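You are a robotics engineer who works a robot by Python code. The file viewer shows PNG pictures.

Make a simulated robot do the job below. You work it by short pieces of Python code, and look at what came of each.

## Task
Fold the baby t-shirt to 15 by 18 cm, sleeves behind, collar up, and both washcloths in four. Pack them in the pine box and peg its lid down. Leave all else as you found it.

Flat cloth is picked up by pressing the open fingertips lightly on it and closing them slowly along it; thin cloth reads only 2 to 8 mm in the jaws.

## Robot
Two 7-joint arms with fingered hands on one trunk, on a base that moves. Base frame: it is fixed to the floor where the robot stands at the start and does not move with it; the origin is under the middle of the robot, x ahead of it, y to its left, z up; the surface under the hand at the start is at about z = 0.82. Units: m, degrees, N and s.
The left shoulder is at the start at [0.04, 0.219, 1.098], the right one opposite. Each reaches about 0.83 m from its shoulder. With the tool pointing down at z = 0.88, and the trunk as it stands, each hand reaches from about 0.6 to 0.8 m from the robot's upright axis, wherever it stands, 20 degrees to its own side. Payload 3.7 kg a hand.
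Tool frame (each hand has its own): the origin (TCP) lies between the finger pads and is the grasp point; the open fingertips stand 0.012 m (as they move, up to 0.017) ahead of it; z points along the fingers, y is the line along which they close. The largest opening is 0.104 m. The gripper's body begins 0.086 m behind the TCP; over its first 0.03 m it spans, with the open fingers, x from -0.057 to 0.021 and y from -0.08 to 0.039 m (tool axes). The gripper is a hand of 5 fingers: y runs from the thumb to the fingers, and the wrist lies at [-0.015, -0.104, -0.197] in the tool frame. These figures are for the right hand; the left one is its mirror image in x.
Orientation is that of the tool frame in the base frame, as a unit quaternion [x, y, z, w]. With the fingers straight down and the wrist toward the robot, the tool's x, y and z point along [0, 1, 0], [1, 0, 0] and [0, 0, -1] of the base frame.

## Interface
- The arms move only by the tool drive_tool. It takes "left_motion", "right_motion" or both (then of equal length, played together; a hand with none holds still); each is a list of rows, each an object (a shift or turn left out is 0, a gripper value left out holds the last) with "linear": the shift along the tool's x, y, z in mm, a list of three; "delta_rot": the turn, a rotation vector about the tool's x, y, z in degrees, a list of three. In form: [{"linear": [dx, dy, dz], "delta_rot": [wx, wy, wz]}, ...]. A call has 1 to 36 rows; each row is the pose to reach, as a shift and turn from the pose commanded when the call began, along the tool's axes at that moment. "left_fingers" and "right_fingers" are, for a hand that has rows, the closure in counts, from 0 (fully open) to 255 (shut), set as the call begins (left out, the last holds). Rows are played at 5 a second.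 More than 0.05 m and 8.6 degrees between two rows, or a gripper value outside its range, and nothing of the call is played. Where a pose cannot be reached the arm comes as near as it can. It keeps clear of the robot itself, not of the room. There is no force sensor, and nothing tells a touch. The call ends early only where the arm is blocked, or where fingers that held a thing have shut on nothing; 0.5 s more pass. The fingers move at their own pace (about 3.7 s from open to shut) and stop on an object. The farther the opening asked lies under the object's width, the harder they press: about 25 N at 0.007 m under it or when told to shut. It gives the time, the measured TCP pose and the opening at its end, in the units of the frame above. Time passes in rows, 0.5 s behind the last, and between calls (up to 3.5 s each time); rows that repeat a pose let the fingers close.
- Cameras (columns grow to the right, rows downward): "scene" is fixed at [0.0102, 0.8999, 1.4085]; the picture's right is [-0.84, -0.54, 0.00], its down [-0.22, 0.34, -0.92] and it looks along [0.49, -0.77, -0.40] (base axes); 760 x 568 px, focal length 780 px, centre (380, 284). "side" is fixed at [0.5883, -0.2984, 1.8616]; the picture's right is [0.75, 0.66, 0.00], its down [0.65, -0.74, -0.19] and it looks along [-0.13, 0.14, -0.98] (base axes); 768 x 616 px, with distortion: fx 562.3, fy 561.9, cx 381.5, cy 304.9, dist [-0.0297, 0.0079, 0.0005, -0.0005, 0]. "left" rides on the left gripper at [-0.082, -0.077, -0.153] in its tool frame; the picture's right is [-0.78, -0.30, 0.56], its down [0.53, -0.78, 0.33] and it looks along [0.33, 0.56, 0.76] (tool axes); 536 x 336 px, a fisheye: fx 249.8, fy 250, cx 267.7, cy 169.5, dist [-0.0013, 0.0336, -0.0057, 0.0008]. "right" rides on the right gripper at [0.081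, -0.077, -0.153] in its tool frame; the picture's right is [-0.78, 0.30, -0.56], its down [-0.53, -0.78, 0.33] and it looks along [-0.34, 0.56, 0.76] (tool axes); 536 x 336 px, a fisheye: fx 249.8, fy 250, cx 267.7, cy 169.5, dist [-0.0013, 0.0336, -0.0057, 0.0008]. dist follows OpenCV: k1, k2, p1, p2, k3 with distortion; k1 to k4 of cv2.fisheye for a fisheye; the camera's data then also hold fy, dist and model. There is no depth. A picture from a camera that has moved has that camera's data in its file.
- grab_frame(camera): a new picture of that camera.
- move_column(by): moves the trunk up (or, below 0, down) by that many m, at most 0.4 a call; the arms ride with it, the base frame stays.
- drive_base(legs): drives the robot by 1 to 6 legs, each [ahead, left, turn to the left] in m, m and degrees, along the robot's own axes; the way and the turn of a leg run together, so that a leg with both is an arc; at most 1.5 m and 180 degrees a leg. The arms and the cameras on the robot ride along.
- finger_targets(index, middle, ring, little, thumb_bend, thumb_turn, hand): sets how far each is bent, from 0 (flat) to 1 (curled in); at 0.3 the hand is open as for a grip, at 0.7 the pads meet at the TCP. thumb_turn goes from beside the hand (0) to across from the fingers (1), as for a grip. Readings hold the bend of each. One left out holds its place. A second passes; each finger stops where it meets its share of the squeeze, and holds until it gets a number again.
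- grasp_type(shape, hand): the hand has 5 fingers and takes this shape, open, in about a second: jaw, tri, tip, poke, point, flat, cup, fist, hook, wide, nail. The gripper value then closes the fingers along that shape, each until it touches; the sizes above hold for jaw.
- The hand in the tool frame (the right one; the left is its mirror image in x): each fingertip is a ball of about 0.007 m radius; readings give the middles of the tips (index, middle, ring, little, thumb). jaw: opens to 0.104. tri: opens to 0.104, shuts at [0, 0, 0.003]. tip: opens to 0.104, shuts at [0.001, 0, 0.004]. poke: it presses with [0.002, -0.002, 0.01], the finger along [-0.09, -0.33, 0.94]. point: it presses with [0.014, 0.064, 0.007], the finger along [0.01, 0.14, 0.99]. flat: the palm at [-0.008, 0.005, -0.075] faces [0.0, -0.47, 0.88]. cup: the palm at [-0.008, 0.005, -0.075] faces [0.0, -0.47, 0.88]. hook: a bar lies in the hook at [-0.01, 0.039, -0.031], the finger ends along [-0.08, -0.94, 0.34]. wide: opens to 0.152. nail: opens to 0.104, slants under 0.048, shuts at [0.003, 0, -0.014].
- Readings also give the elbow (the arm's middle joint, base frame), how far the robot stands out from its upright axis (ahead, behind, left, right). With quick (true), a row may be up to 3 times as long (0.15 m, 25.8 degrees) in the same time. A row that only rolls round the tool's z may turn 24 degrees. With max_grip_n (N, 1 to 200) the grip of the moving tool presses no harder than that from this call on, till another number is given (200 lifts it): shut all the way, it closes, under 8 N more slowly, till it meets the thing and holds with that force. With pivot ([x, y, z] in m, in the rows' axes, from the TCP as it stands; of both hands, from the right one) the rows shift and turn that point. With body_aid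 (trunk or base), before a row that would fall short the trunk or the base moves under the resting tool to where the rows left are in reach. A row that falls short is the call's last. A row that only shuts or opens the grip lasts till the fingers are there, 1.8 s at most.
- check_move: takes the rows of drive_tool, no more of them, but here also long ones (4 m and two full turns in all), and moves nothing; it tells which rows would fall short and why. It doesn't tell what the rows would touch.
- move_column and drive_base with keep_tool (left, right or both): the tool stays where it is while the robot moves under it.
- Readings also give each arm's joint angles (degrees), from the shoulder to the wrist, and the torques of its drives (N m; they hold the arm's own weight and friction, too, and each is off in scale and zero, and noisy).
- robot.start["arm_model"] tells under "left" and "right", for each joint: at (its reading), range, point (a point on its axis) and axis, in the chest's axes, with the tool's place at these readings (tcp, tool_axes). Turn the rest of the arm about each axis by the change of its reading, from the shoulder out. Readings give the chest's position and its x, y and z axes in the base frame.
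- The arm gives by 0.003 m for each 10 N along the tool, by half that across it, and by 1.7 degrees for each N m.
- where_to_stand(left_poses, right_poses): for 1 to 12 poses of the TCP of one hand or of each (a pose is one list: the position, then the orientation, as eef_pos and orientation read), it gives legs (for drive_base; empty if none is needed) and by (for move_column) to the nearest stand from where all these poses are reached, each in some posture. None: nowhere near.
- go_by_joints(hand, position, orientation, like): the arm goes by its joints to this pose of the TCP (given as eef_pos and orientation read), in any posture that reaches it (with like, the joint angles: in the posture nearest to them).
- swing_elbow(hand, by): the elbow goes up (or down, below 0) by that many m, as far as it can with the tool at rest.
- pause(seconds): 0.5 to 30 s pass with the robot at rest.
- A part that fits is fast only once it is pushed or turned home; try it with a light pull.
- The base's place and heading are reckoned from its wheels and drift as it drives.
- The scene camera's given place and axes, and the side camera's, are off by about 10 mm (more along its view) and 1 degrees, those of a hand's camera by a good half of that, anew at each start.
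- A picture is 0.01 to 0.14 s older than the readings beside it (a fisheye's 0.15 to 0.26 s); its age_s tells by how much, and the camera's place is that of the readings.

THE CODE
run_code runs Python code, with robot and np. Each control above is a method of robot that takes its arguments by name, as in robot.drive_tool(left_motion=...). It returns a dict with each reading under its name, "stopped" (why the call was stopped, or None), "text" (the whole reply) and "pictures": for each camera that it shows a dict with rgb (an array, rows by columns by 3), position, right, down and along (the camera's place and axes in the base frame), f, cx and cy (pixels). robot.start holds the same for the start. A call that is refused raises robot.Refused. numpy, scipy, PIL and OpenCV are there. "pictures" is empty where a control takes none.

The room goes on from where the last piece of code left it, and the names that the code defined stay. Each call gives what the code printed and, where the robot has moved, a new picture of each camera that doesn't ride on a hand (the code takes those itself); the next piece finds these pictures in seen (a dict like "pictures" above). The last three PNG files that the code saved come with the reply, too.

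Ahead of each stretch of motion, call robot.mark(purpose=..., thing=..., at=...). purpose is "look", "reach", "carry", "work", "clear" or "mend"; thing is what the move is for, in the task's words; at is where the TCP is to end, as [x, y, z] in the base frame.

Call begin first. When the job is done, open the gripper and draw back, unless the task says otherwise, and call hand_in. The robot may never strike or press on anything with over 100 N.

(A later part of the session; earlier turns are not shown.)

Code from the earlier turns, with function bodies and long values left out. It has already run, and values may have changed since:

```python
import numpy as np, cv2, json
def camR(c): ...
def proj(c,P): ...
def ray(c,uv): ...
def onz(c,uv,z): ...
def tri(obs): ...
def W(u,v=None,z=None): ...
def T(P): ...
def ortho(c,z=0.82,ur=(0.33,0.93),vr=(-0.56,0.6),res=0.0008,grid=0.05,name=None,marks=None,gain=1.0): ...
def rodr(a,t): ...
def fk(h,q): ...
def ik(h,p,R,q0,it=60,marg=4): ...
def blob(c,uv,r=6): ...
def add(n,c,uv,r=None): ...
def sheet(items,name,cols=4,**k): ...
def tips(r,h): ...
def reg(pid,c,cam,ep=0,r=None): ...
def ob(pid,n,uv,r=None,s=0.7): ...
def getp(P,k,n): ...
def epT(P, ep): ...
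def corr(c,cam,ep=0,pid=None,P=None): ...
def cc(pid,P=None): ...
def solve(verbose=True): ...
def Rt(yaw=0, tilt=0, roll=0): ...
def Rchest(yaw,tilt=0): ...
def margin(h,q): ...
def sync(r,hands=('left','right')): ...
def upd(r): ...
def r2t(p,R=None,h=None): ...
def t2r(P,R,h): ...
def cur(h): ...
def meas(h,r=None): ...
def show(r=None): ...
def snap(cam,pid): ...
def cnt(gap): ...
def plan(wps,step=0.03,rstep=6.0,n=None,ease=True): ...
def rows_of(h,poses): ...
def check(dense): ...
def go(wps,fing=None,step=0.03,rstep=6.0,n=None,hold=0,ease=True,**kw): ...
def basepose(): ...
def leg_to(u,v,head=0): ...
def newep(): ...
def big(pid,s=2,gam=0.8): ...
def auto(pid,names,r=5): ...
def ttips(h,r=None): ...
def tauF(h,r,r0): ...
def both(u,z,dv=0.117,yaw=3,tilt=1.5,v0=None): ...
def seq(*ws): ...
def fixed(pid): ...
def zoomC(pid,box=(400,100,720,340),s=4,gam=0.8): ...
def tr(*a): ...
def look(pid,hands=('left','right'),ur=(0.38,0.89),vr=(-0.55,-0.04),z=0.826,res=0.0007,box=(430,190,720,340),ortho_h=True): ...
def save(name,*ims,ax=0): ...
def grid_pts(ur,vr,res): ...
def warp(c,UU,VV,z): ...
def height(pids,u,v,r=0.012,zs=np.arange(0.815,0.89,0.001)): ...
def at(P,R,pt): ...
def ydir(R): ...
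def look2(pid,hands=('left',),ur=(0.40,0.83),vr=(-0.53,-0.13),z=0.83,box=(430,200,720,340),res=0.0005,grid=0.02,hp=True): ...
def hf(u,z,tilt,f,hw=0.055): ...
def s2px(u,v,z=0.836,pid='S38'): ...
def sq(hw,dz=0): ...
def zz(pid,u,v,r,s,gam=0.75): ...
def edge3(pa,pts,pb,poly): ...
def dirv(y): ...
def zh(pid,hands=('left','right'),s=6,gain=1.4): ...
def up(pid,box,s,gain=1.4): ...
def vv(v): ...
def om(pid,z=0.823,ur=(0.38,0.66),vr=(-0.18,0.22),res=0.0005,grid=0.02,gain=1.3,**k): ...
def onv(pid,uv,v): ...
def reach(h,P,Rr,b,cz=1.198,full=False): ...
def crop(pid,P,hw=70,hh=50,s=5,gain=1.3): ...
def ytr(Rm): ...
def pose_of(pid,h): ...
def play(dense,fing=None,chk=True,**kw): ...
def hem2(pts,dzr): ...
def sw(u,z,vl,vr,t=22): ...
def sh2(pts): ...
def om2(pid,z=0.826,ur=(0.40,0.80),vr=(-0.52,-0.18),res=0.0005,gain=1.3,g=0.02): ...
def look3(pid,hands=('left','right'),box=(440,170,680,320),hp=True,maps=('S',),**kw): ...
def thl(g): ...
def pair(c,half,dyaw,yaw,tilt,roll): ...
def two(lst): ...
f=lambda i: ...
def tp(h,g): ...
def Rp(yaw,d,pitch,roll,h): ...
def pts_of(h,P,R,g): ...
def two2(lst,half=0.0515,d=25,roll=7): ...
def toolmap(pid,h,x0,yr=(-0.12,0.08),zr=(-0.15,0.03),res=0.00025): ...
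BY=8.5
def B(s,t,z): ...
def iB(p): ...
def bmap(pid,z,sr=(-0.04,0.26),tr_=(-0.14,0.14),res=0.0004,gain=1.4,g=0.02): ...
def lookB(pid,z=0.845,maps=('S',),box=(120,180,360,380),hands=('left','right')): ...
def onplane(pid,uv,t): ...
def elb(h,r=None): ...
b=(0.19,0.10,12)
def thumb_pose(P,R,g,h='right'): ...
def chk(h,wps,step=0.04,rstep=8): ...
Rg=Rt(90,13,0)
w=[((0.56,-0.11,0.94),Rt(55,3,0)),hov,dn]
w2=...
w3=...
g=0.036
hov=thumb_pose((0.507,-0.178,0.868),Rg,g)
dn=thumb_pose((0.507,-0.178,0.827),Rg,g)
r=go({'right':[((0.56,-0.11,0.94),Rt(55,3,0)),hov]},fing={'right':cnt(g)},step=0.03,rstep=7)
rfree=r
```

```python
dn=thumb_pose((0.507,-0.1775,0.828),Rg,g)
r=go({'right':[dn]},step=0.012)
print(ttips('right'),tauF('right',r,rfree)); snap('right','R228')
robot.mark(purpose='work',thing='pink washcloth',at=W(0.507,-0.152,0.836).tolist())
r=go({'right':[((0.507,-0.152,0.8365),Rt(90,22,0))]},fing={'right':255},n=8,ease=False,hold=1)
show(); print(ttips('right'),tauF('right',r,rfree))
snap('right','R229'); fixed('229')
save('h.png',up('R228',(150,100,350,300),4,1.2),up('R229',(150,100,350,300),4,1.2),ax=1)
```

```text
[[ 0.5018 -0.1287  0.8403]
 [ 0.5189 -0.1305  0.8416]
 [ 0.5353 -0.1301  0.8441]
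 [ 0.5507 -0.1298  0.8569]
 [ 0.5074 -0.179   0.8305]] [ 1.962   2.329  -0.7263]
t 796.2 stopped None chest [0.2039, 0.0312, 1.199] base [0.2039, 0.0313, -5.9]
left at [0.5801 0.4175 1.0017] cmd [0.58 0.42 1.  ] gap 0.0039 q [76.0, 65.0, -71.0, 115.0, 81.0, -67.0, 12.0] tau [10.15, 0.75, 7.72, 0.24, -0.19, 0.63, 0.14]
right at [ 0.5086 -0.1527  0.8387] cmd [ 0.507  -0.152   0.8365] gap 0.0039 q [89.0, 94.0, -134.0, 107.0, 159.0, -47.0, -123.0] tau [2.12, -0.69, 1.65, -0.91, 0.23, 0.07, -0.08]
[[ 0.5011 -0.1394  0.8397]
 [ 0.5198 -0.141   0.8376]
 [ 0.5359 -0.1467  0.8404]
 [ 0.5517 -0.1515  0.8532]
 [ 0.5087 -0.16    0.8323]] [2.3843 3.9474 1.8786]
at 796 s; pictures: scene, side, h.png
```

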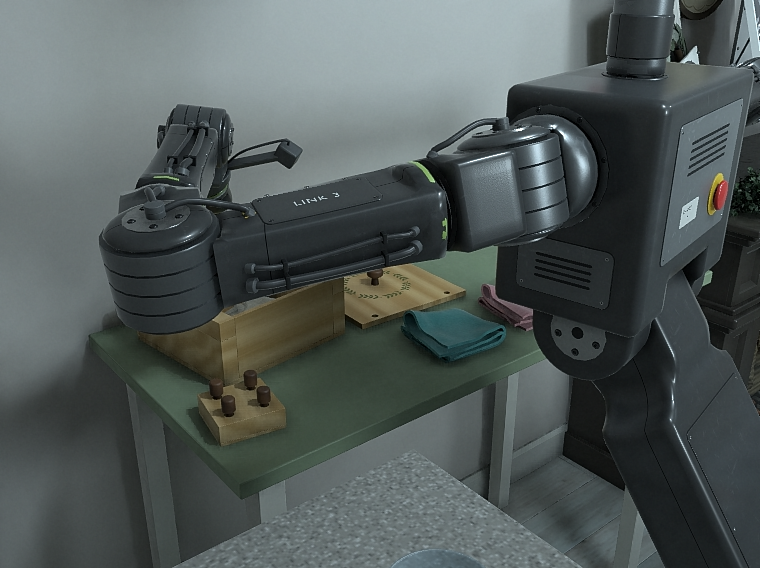

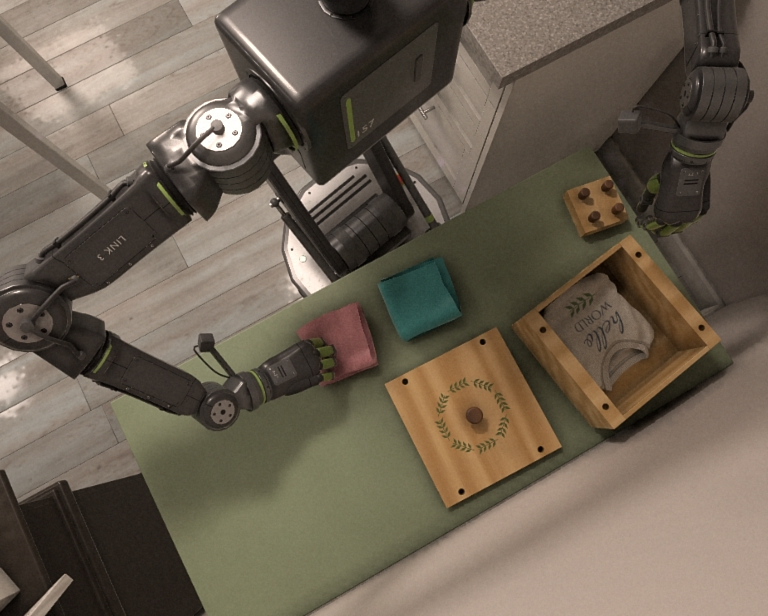

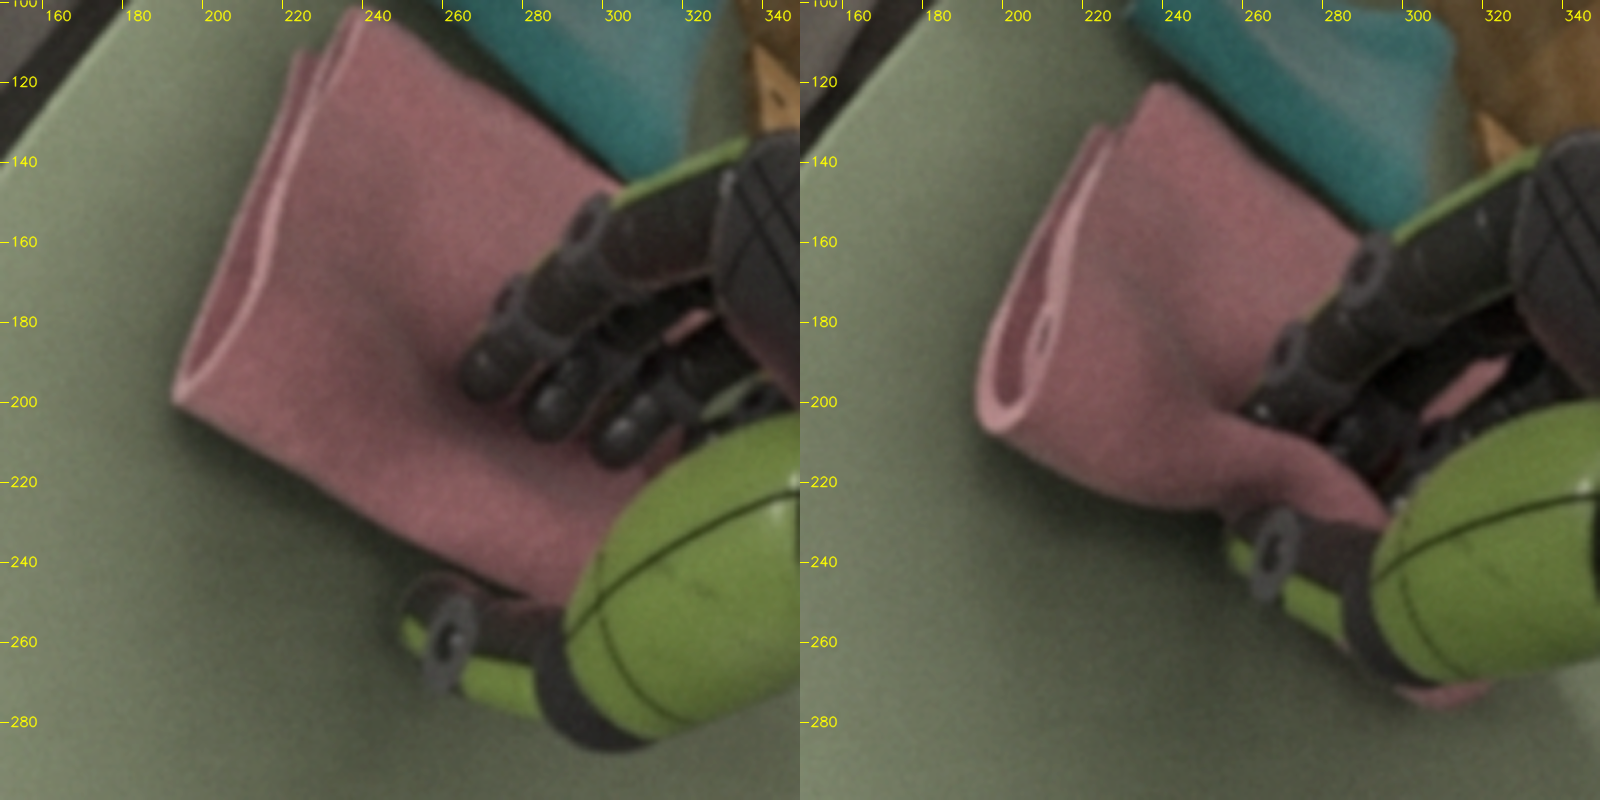

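```python
robot.mark(purpose='carry',thing='pink washcloth',at=W(*B(0.08,0,0.875)).tolist())
r=go({'right':[((0.51,-0.148,0.875),Rt(90,22,0)),((0.535,-0.12,0.96),Rt(85,26,0)),((0.60,-0.02,1.03),Rt(68,30,0))]},step=0.022,rstep=5)
show(); fixed('230'); snap('right','R230'); snap('left','L230')
save('h.png',big('R230'),big('L230')); save('c.png',up('C230',(340,120,540,340),4,1.4))
```

```text
t 800.0 stopped None chest [0.2046, 0.0311, 1.199] base [0.2039, 0.0313, -5.9]
left at [0.5807 0.4176 1.0015] cmd [0.58 0.42 1.  ] gap 0.0039 q [76.0, 65.0, -71.0, 115.0, 81.0, -67.0, 12.0] tau [9.98, 0.77, 7.83, 0.61, -0.18, 0.63, 0.18]
right at [ 0.601  -0.0218  1.0298] cmd [ 0.6  -0.02  1.03] gap 0.0032 q [88.0, 92.0, -100.0, 131.0, 128.0, -20.0, -51.0] tau [5.47, 0.12, 4.41, 0.37, 0.64, 0.63, -0.05]
at 800 s; pictures: scene, side, h.png, c.png
```

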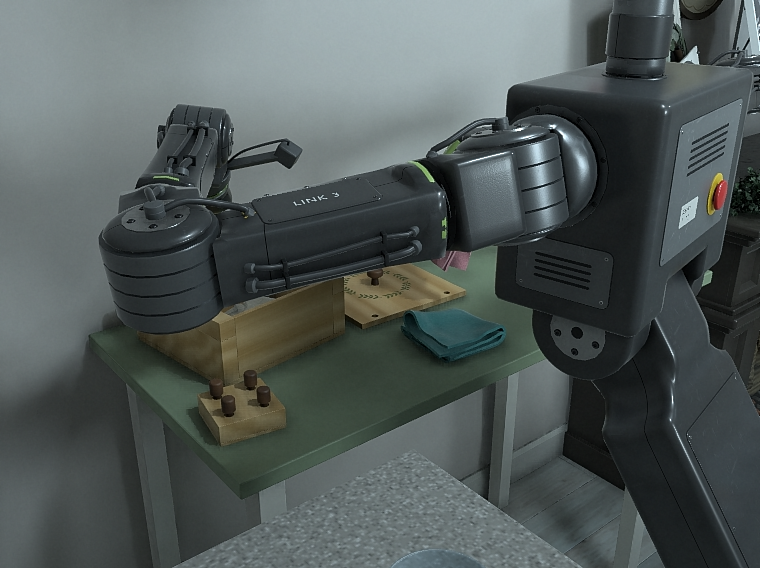

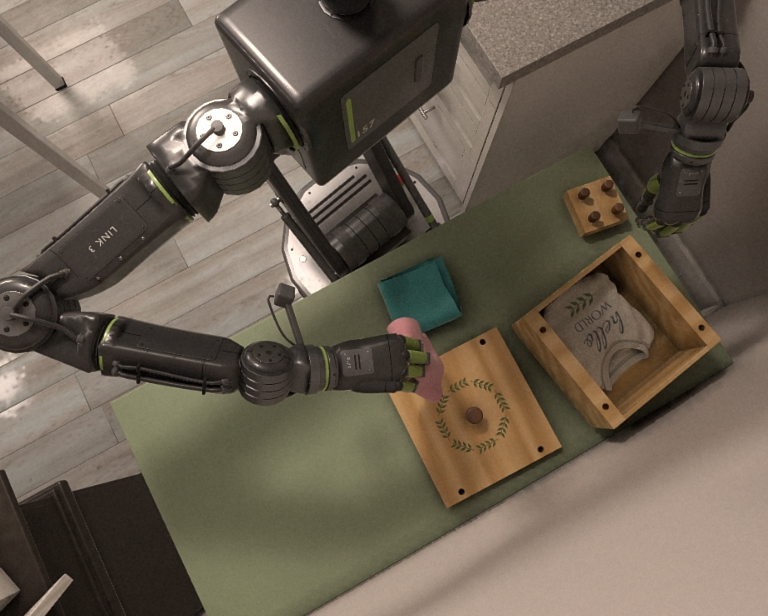

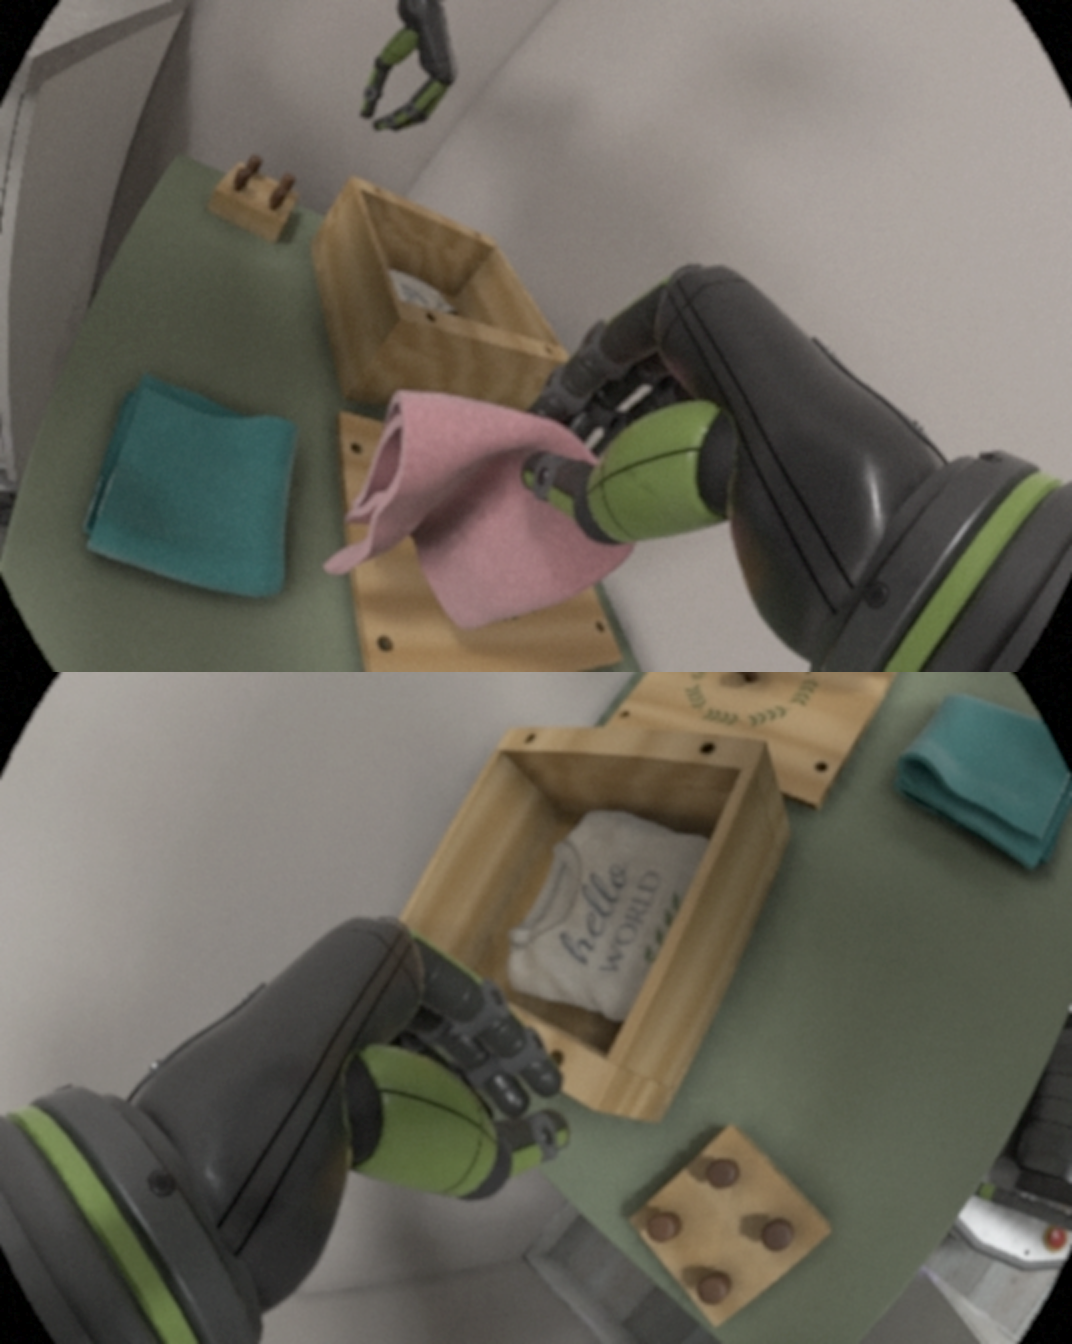

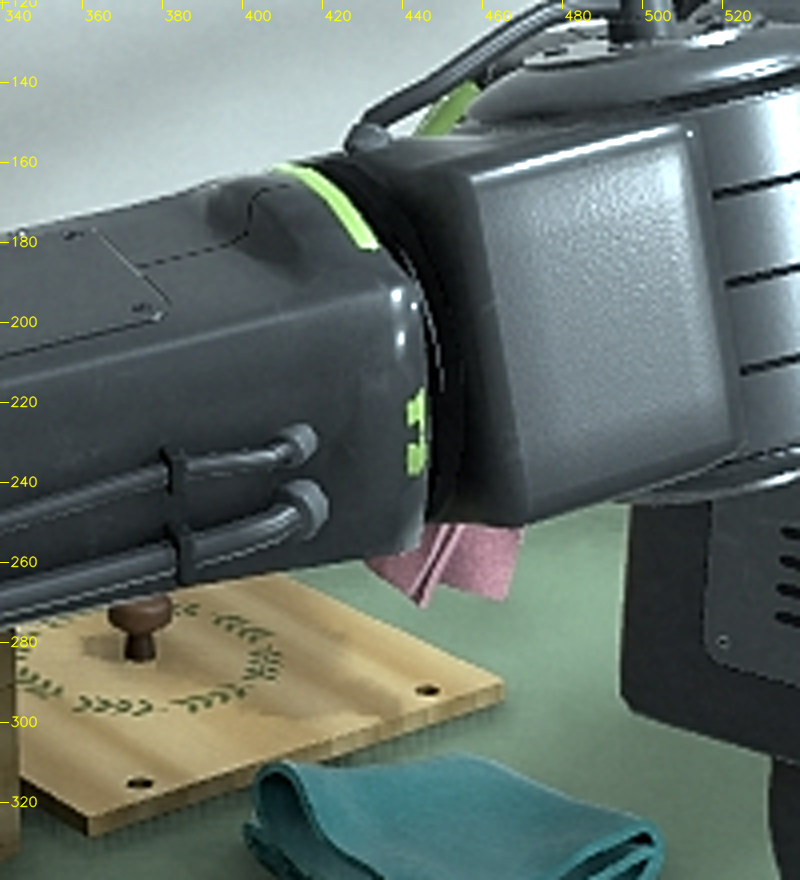

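```python
P,R=cur('right'); yw=np.radians(68); e1=np.array([np.cos(yw),np.sin(yw),0]); e2=np.array([-np.sin(yw),np.cos(yw),0])
for a in [(('R230',(164,285)),('C230',(466,269))),(('R230',(175,259)),('C230',(445,271))),(('R230',(200,197)),('S230',(400,319))),(('R230',(316,272)),('S230',(436,402)))]:
    p=tr(*a); d=p-meas('right'); print('  fwd %.3f left %.3f up %.3f'%(d@e1,d@e2,d[2]))
save('h.png',up('R230',(140,170,340,330),5,1.2),up('S230',(370,300,470,420),7,1.2),ax=1)
```

```text
[ 0.5634 -0.0196  0.9037] [[-1.1, 0.7], [-0.6, -0.5]]
  fwd -0.012 left 0.036 up -0.126
[0.5804 0.0128 0.9032] [[-1.2, 0.8], [-0.7, -0.7]]
  fwd 0.024 left 0.032 up -0.127
[ 0.5456 -0.0079  1.0227] [[0.9, 1.1], [0.1, -0.6]]
  fwd -0.008 left 0.057 up -0.007
[ 0.684  -0.0329  0.9945] [[-6.6, -10.9], [-6.3, 6.5]]
  fwd 0.021 left -0.081 up -0.035
at 800 s; pictures: h.png
```

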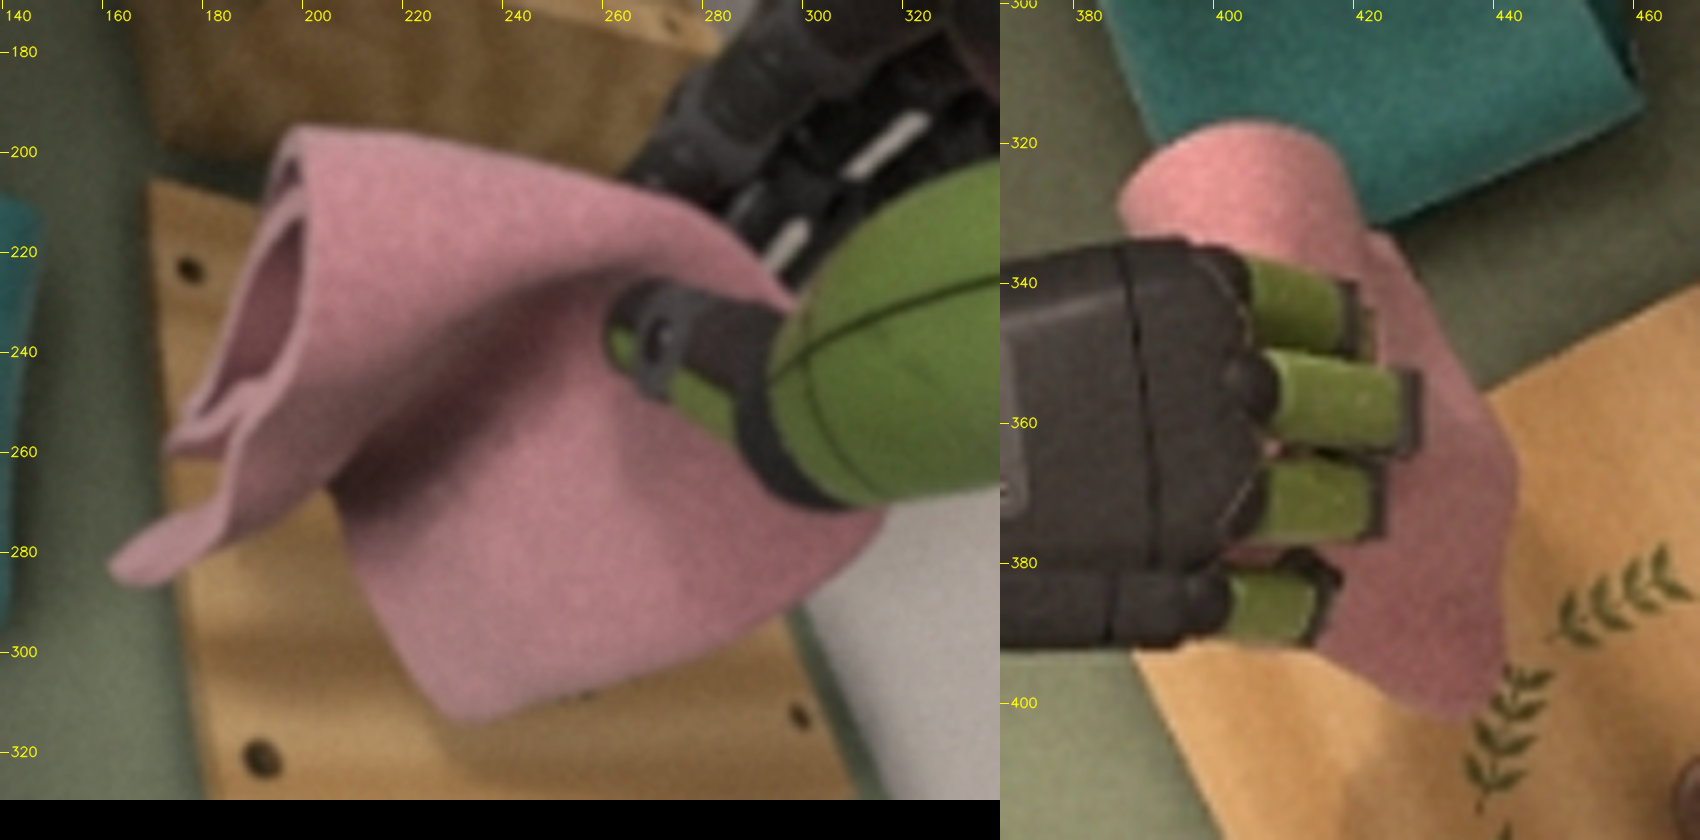

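```python
PL=np.array([0.57,0.515,1.0]); RL=Rt(-30,-5,0)
print(reach('left',PL,RL,b,full=True))
Pl0,Rl0=cur('left')
wr=[((0.68,0.13,1.075),Rt(42,30,0)),(B(0.135,-0.04,1.075),Rt(BY+6,30,0)),(B(0.160,-0.015,1.05),Rt(BY,30,0)),(B(0.166,-0.015,1.0),Rt(BY,30,0))]
wl=[(Pl0+0.7*(PL-Pl0),Rt(-28.5,-5,0)),(PL,RL),(PL,RL),(PL,RL)]
r=go({'right':wr,'left':wl},step=0.022,rstep=4.5)
show(); print(elb('left'),elb('right'))
lookB('231',z=0.875)
```

```text
(array([ 87.,  76., -85., 105.,  98., -61., -15.]), 0.0, array([0.217, 0.638, 1.195]))
t 806.5 stopped None chest [0.2066, 0.0338, 1.1985] base [0.2039, 0.0313, -5.9]
left at [0.5704 0.5121 1.0014] cmd [0.57  0.515 1.   ] gap 0.0039 q [73.0, 73.0, -68.0, 105.0, 94.0, -66.0, -13.0] tau [9.07, 1.38, 7.84, 0.5, 0.02, 0.62, 0.2]
right at [0.788  0.3115 1.0013] cmd [0.788  0.3129 1.    ] gap 0.003 q [79.0, 1.0, -90.0, 76.0, 12.0, -79.0, 89.0] tau [17.51, -1.03, 4.71, 0.17, -0.84, -0.21, -0.07]
[0.2167 0.6345 1.1738] [ 0.5735 -0.0268  1.1407]
at 807 s; pictures: scene, side, a.png, c.png, h.png
```

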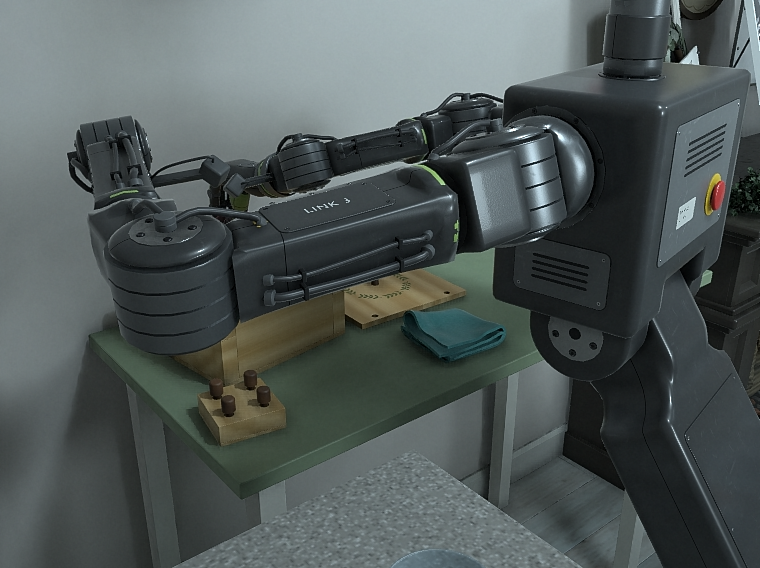

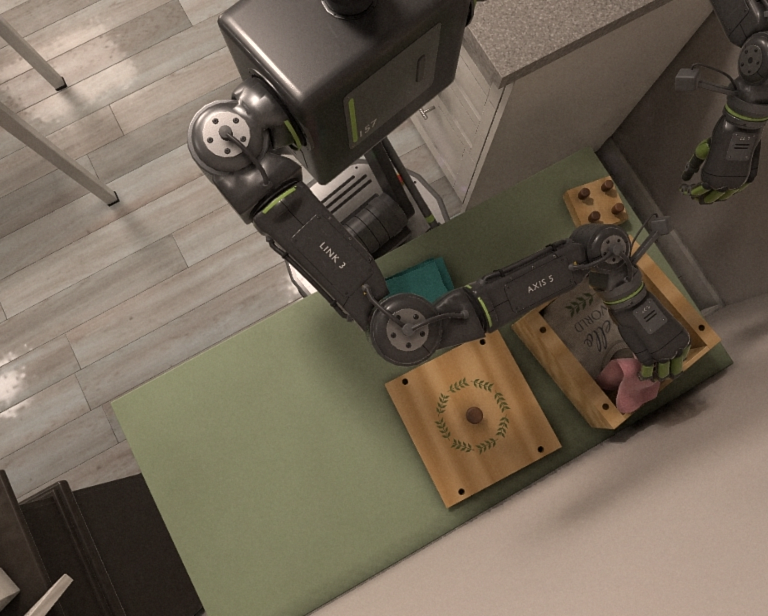

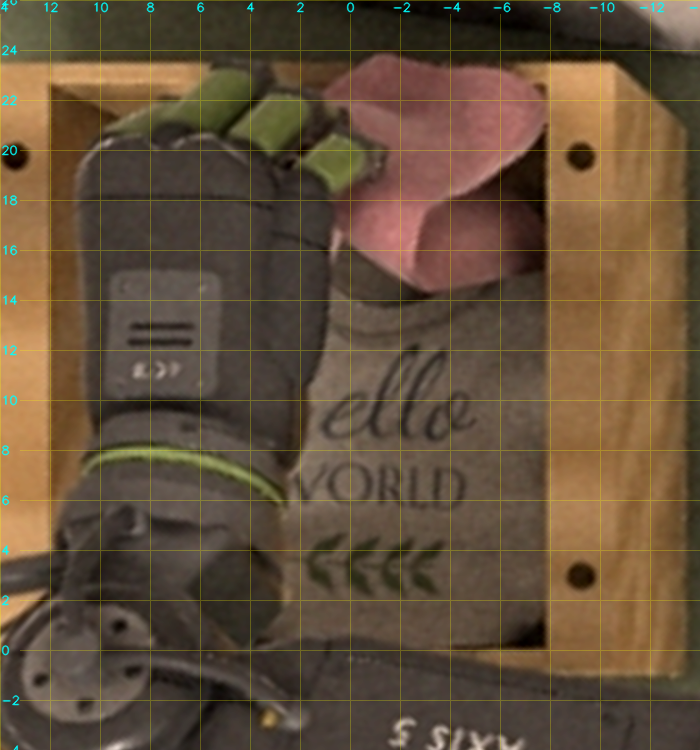

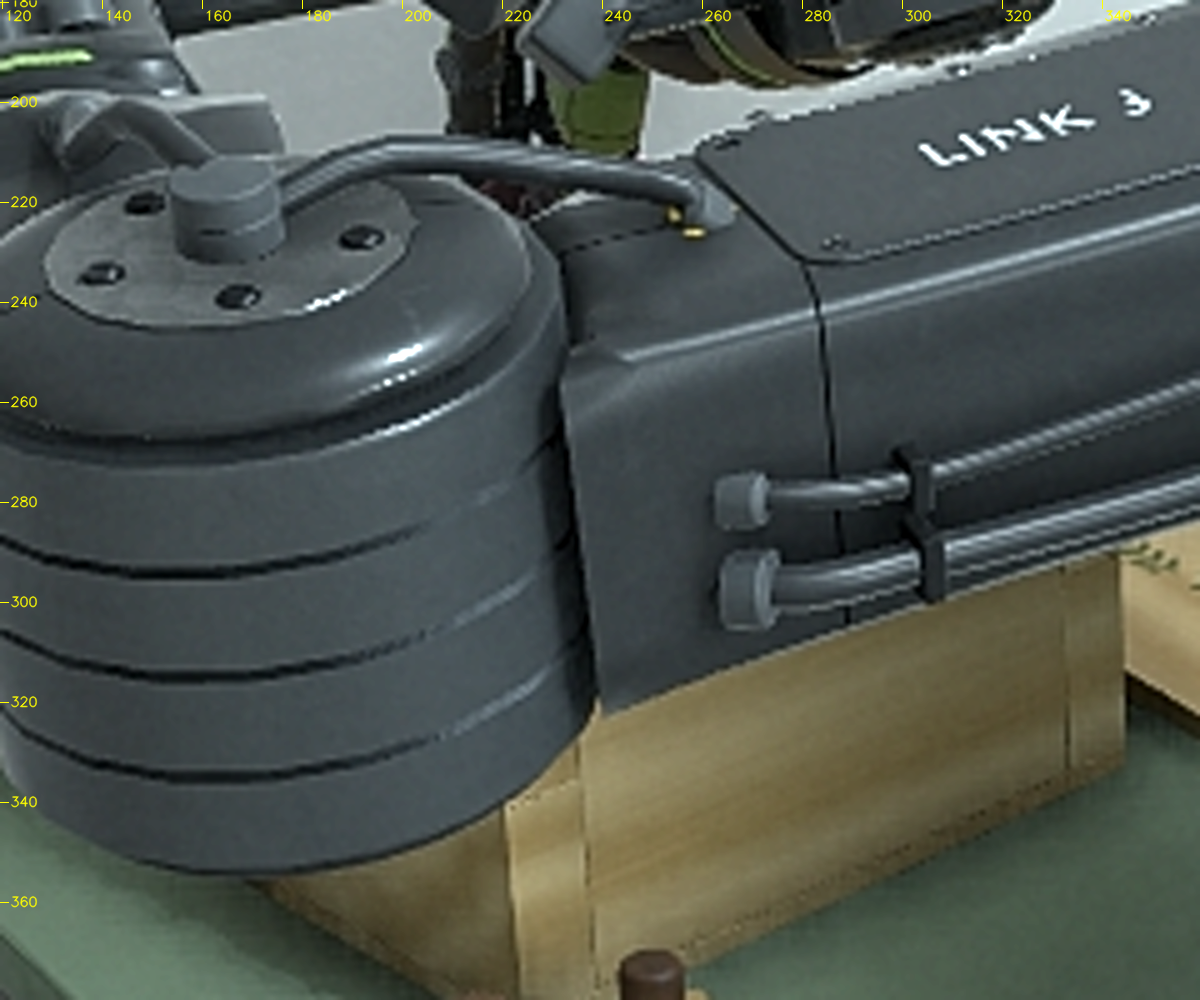

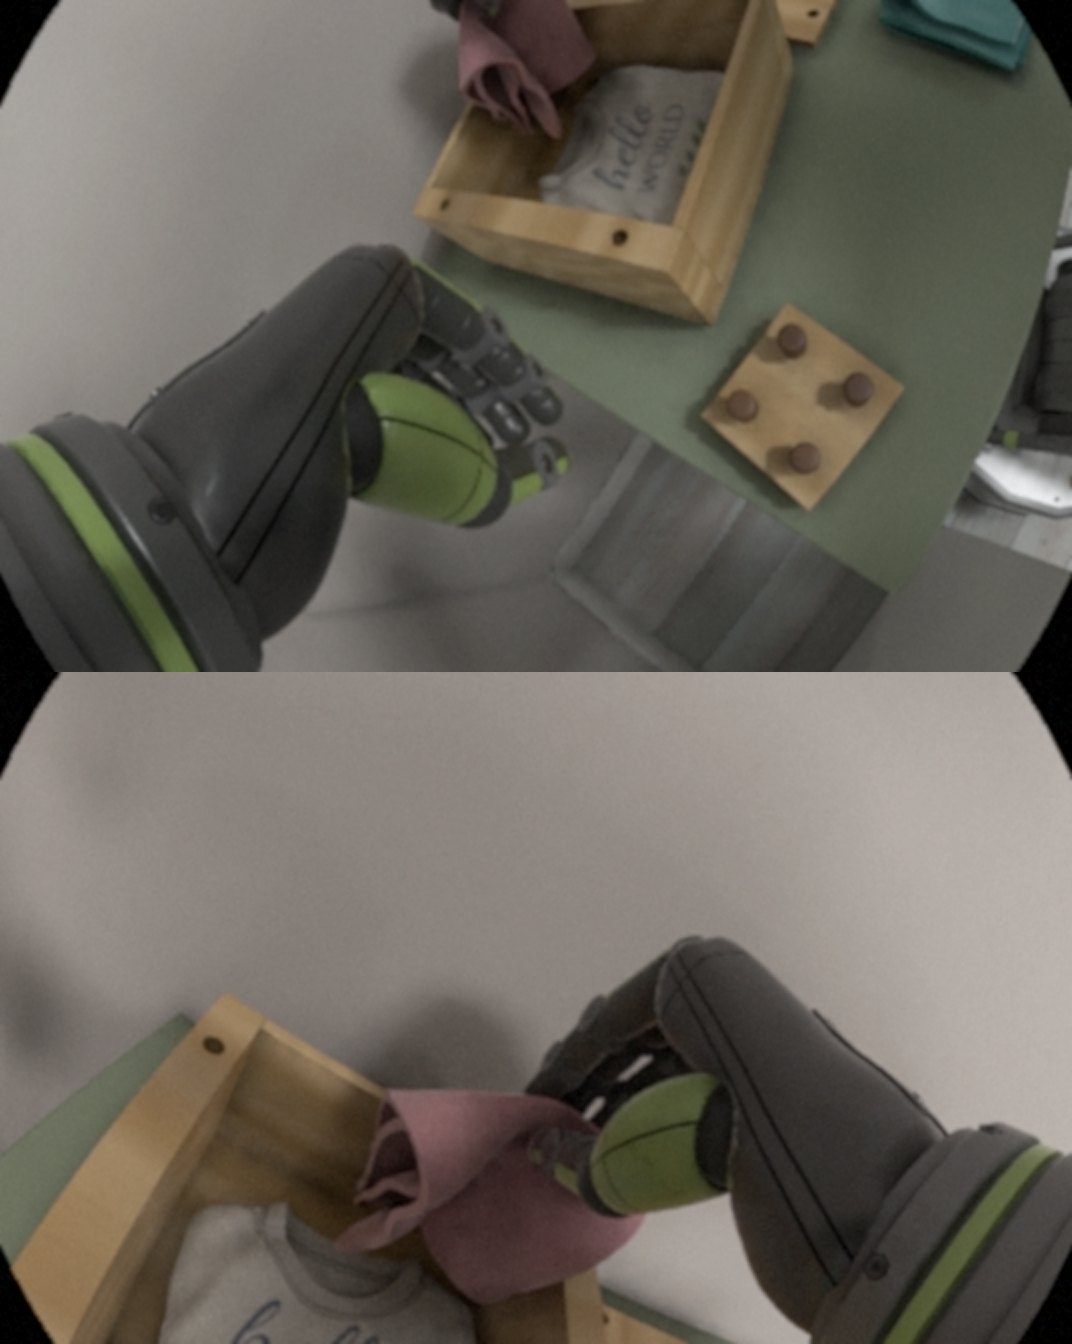

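```python
for a in [(('R231',(168,287)),('L231',(279,68))),(('R231',(179,265)),('L231',(264,66))),(('R231',(238,315)),('L231',(297,30))),(('R231',(195,210)),('L231',(231,47)))]:
    p=tr(*a); print('  ',iB(p))
save('h.png',up('R231',(150,190,340,336),5,1.4),up('L231',(215,0,315,90),8,1.4),ax=1)
```

```text
[0.7683 0.3389 0.88  ] [[0.2, 0.4], [-0.2, 0.1]]
   [0.1504 0.0136 0.88  ]
[0.8007 0.3403 0.8808] [[-0.6, -1.7], [1.0, -0.4]]
   [0.1826 0.0103 0.8808]
[0.7767 0.2591 0.8847] [[0.7, 0.7], [-0.4, 0.4]]
   [ 0.1469 -0.0665  0.8847]
[0.7896 0.3616 0.9663] [[0.0, 0.1], [-0.1, 0.0]]
   [0.1748 0.0329 0.9663]
at 807 s; pictures: h.png
```

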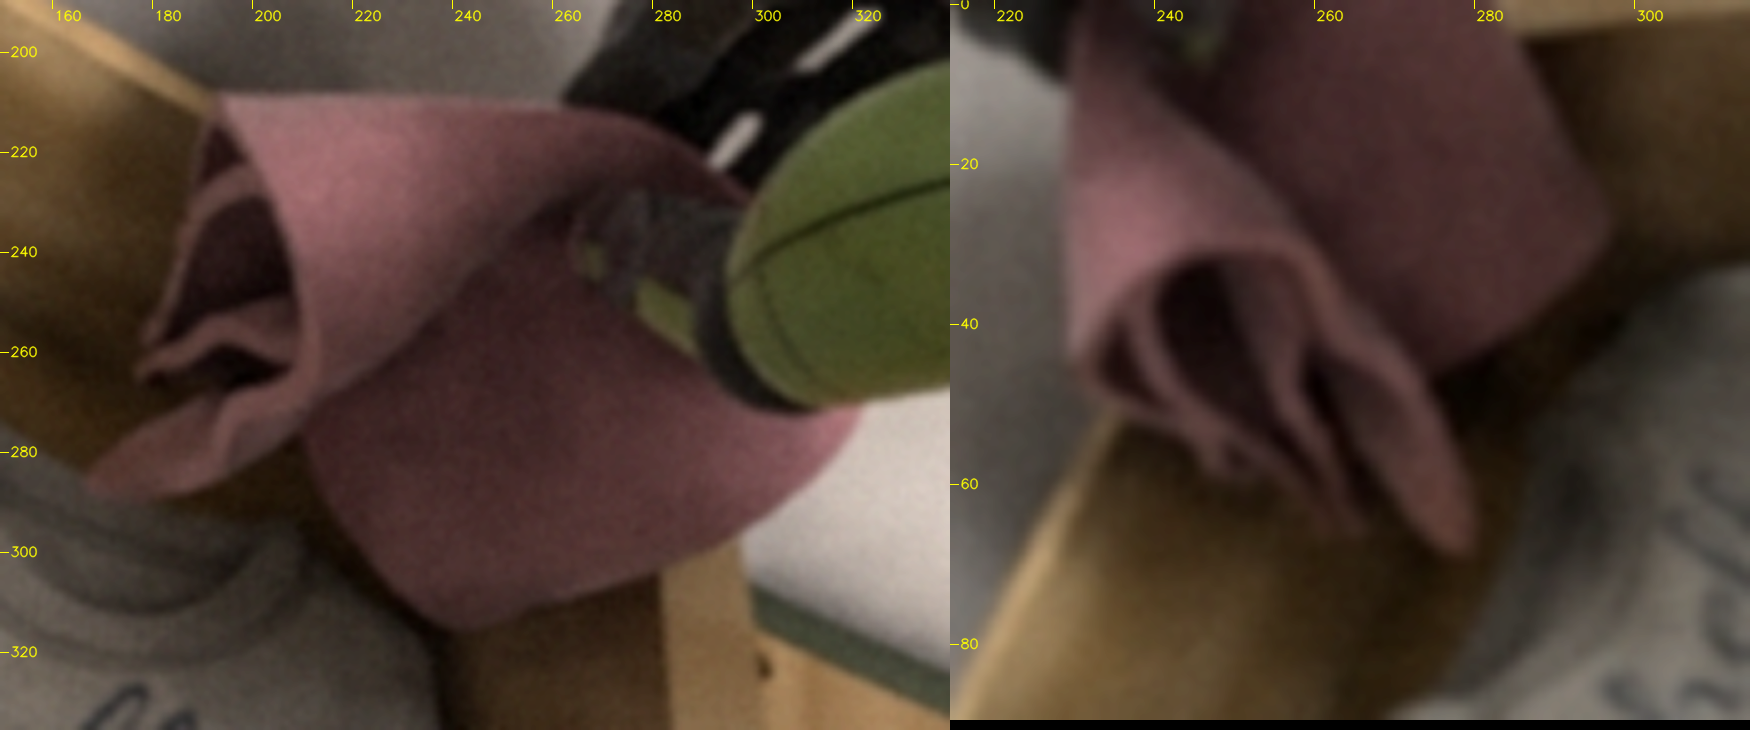

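```python
r=go({'right':[(B(0.170,-0.012,0.975),Rt(BY,30,0)),(B(0.142,-0.012,0.962),Rt(BY,30,0)),(B(0.108,-0.012,0.94),Rt(BY,28,0))]},step=0.011,rstep=4.5)
show()
lookB('232',z=0.875,box=None)
```

```text
t 809.8 stopped None chest [0.2064, 0.0338, 1.1985] base [0.2039, 0.0313, -5.9]
left at [0.5705 0.512  1.0013] cmd [0.57  0.515 1.   ] gap 0.0039 q [73.0, 73.0, -68.0, 105.0, 94.0, -66.0, -14.0] tau [9.18, 1.42, 8.1, 0.45, 0.07, 0.58, 0.11]
right at [0.7306 0.3047 0.9406] cmd [0.7302 0.3073 0.94  ] gap 0.003 q [73.0, 1.0, -94.0, 84.0, 8.0, -86.0, 95.0] tau [16.63, -2.51, 4.77, 0.83, -0.79, -0.36, -0.05]
at 810 s; pictures: scene, side, a.png, h.png
```

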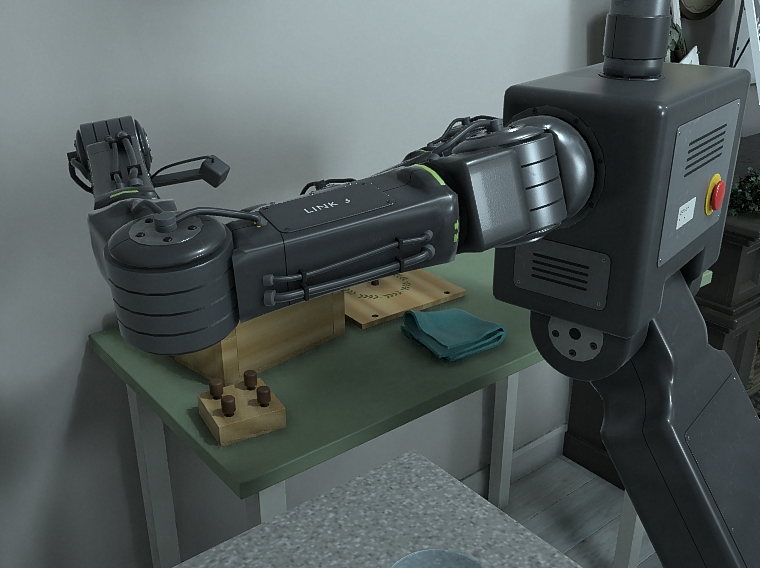

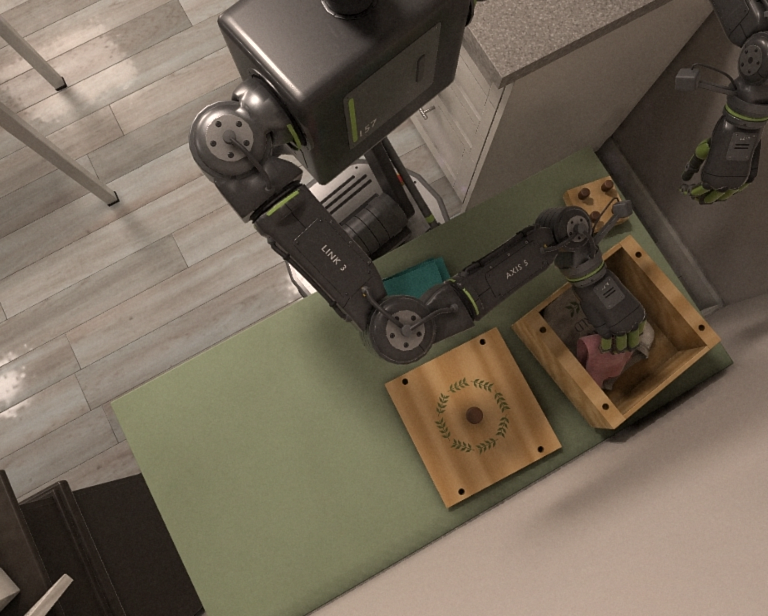

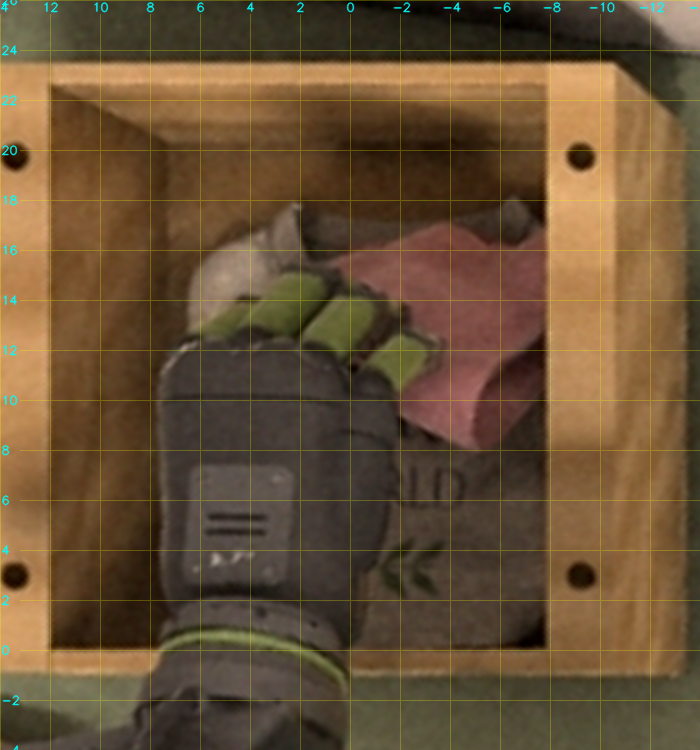

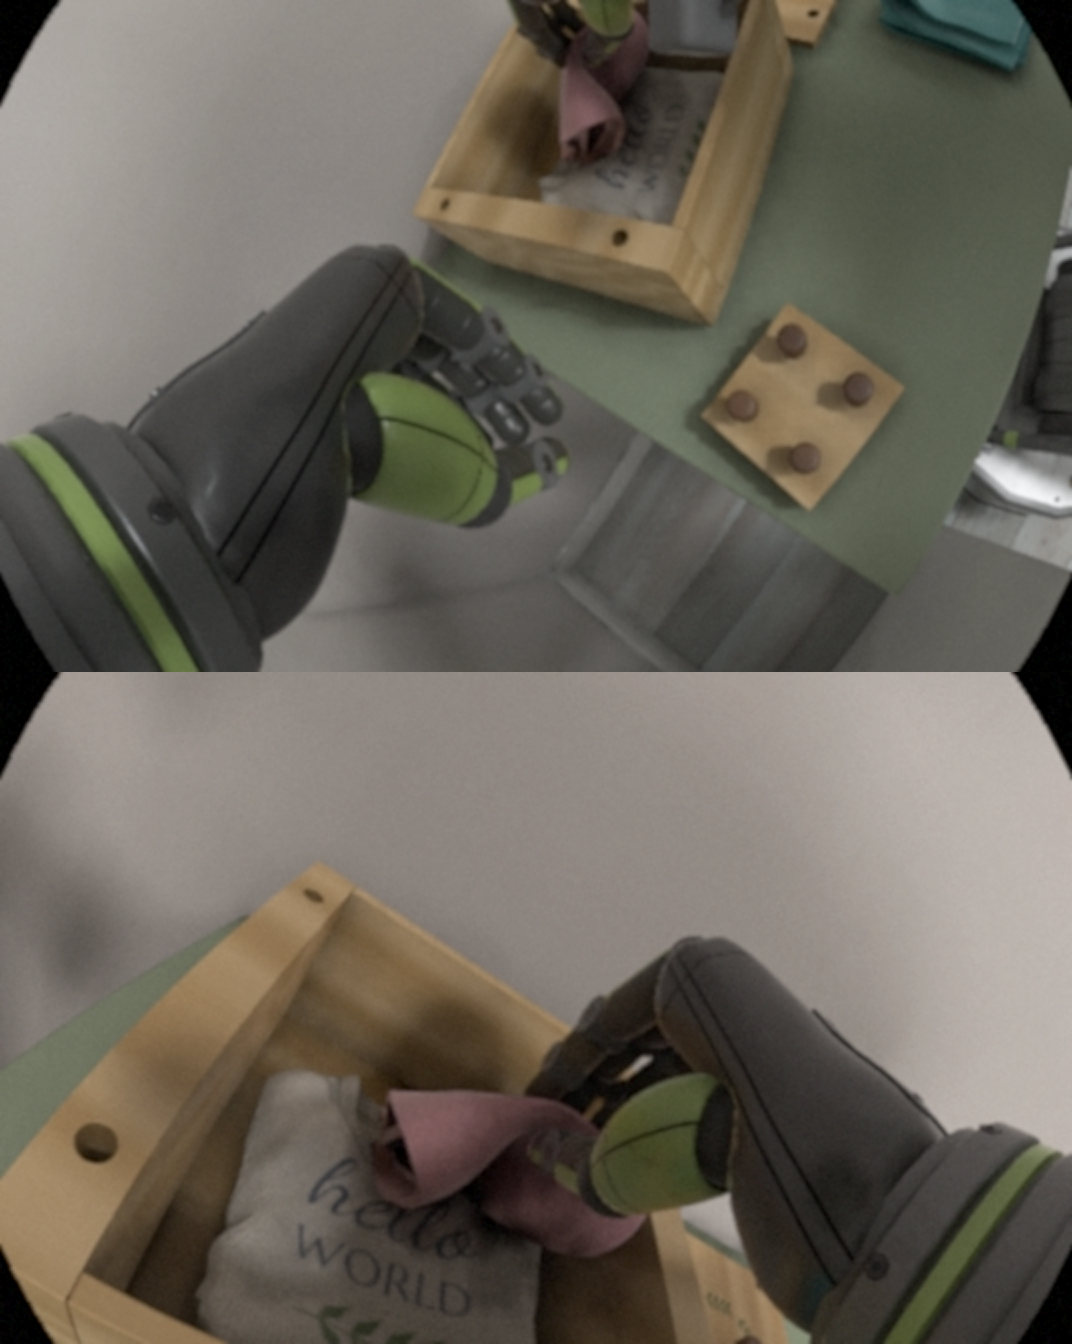

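```python
r=go({'right':[(B(0.082,-0.010,0.915),Rt(BY,20,0)),(B(0.064,-0.008,0.893),Rt(BY,10,0)),(B(0.060,-0.008,0.879),Rt(BY,7,0))]},step=0.011,rstep=3.5)
show(); print([iB(p).round(3) for p in ttips('right')])
lookB('233',z=0.875,box=None)
```

```text
t 812.1 stopped None chest [0.2061, 0.0337, 1.1992] base [0.2039, 0.0313, -5.9]
left at [0.5705 0.5119 1.0013] cmd [0.57  0.515 1.   ] gap 0.0039 q [73.0, 73.0, -68.0, 105.0, 94.0, -66.0, -14.0] tau [9.34, 2.14, 8.05, 0.12, 0.07, 0.61, 0.15]
right at [0.6824 0.3019 0.8797] cmd [0.6821 0.3042 0.879 ] gap 0.0028 q [68.0, 1.0, -89.0, 81.0, 24.0, -85.0, 88.0] tau [14.96, -3.18, 4.38, 1.21, -0.33, -0.02, -0.07]
[array([ 0.069, -0.006,  0.878]), array([ 0.07 , -0.022,  0.876]), array([ 0.066, -0.037,  0.88 ]), array([ 0.065, -0.053,  0.893]), array([ 0.05 , -0.018,  0.875])]
at 812 s; pictures: scene, side, a.png, h.png
```

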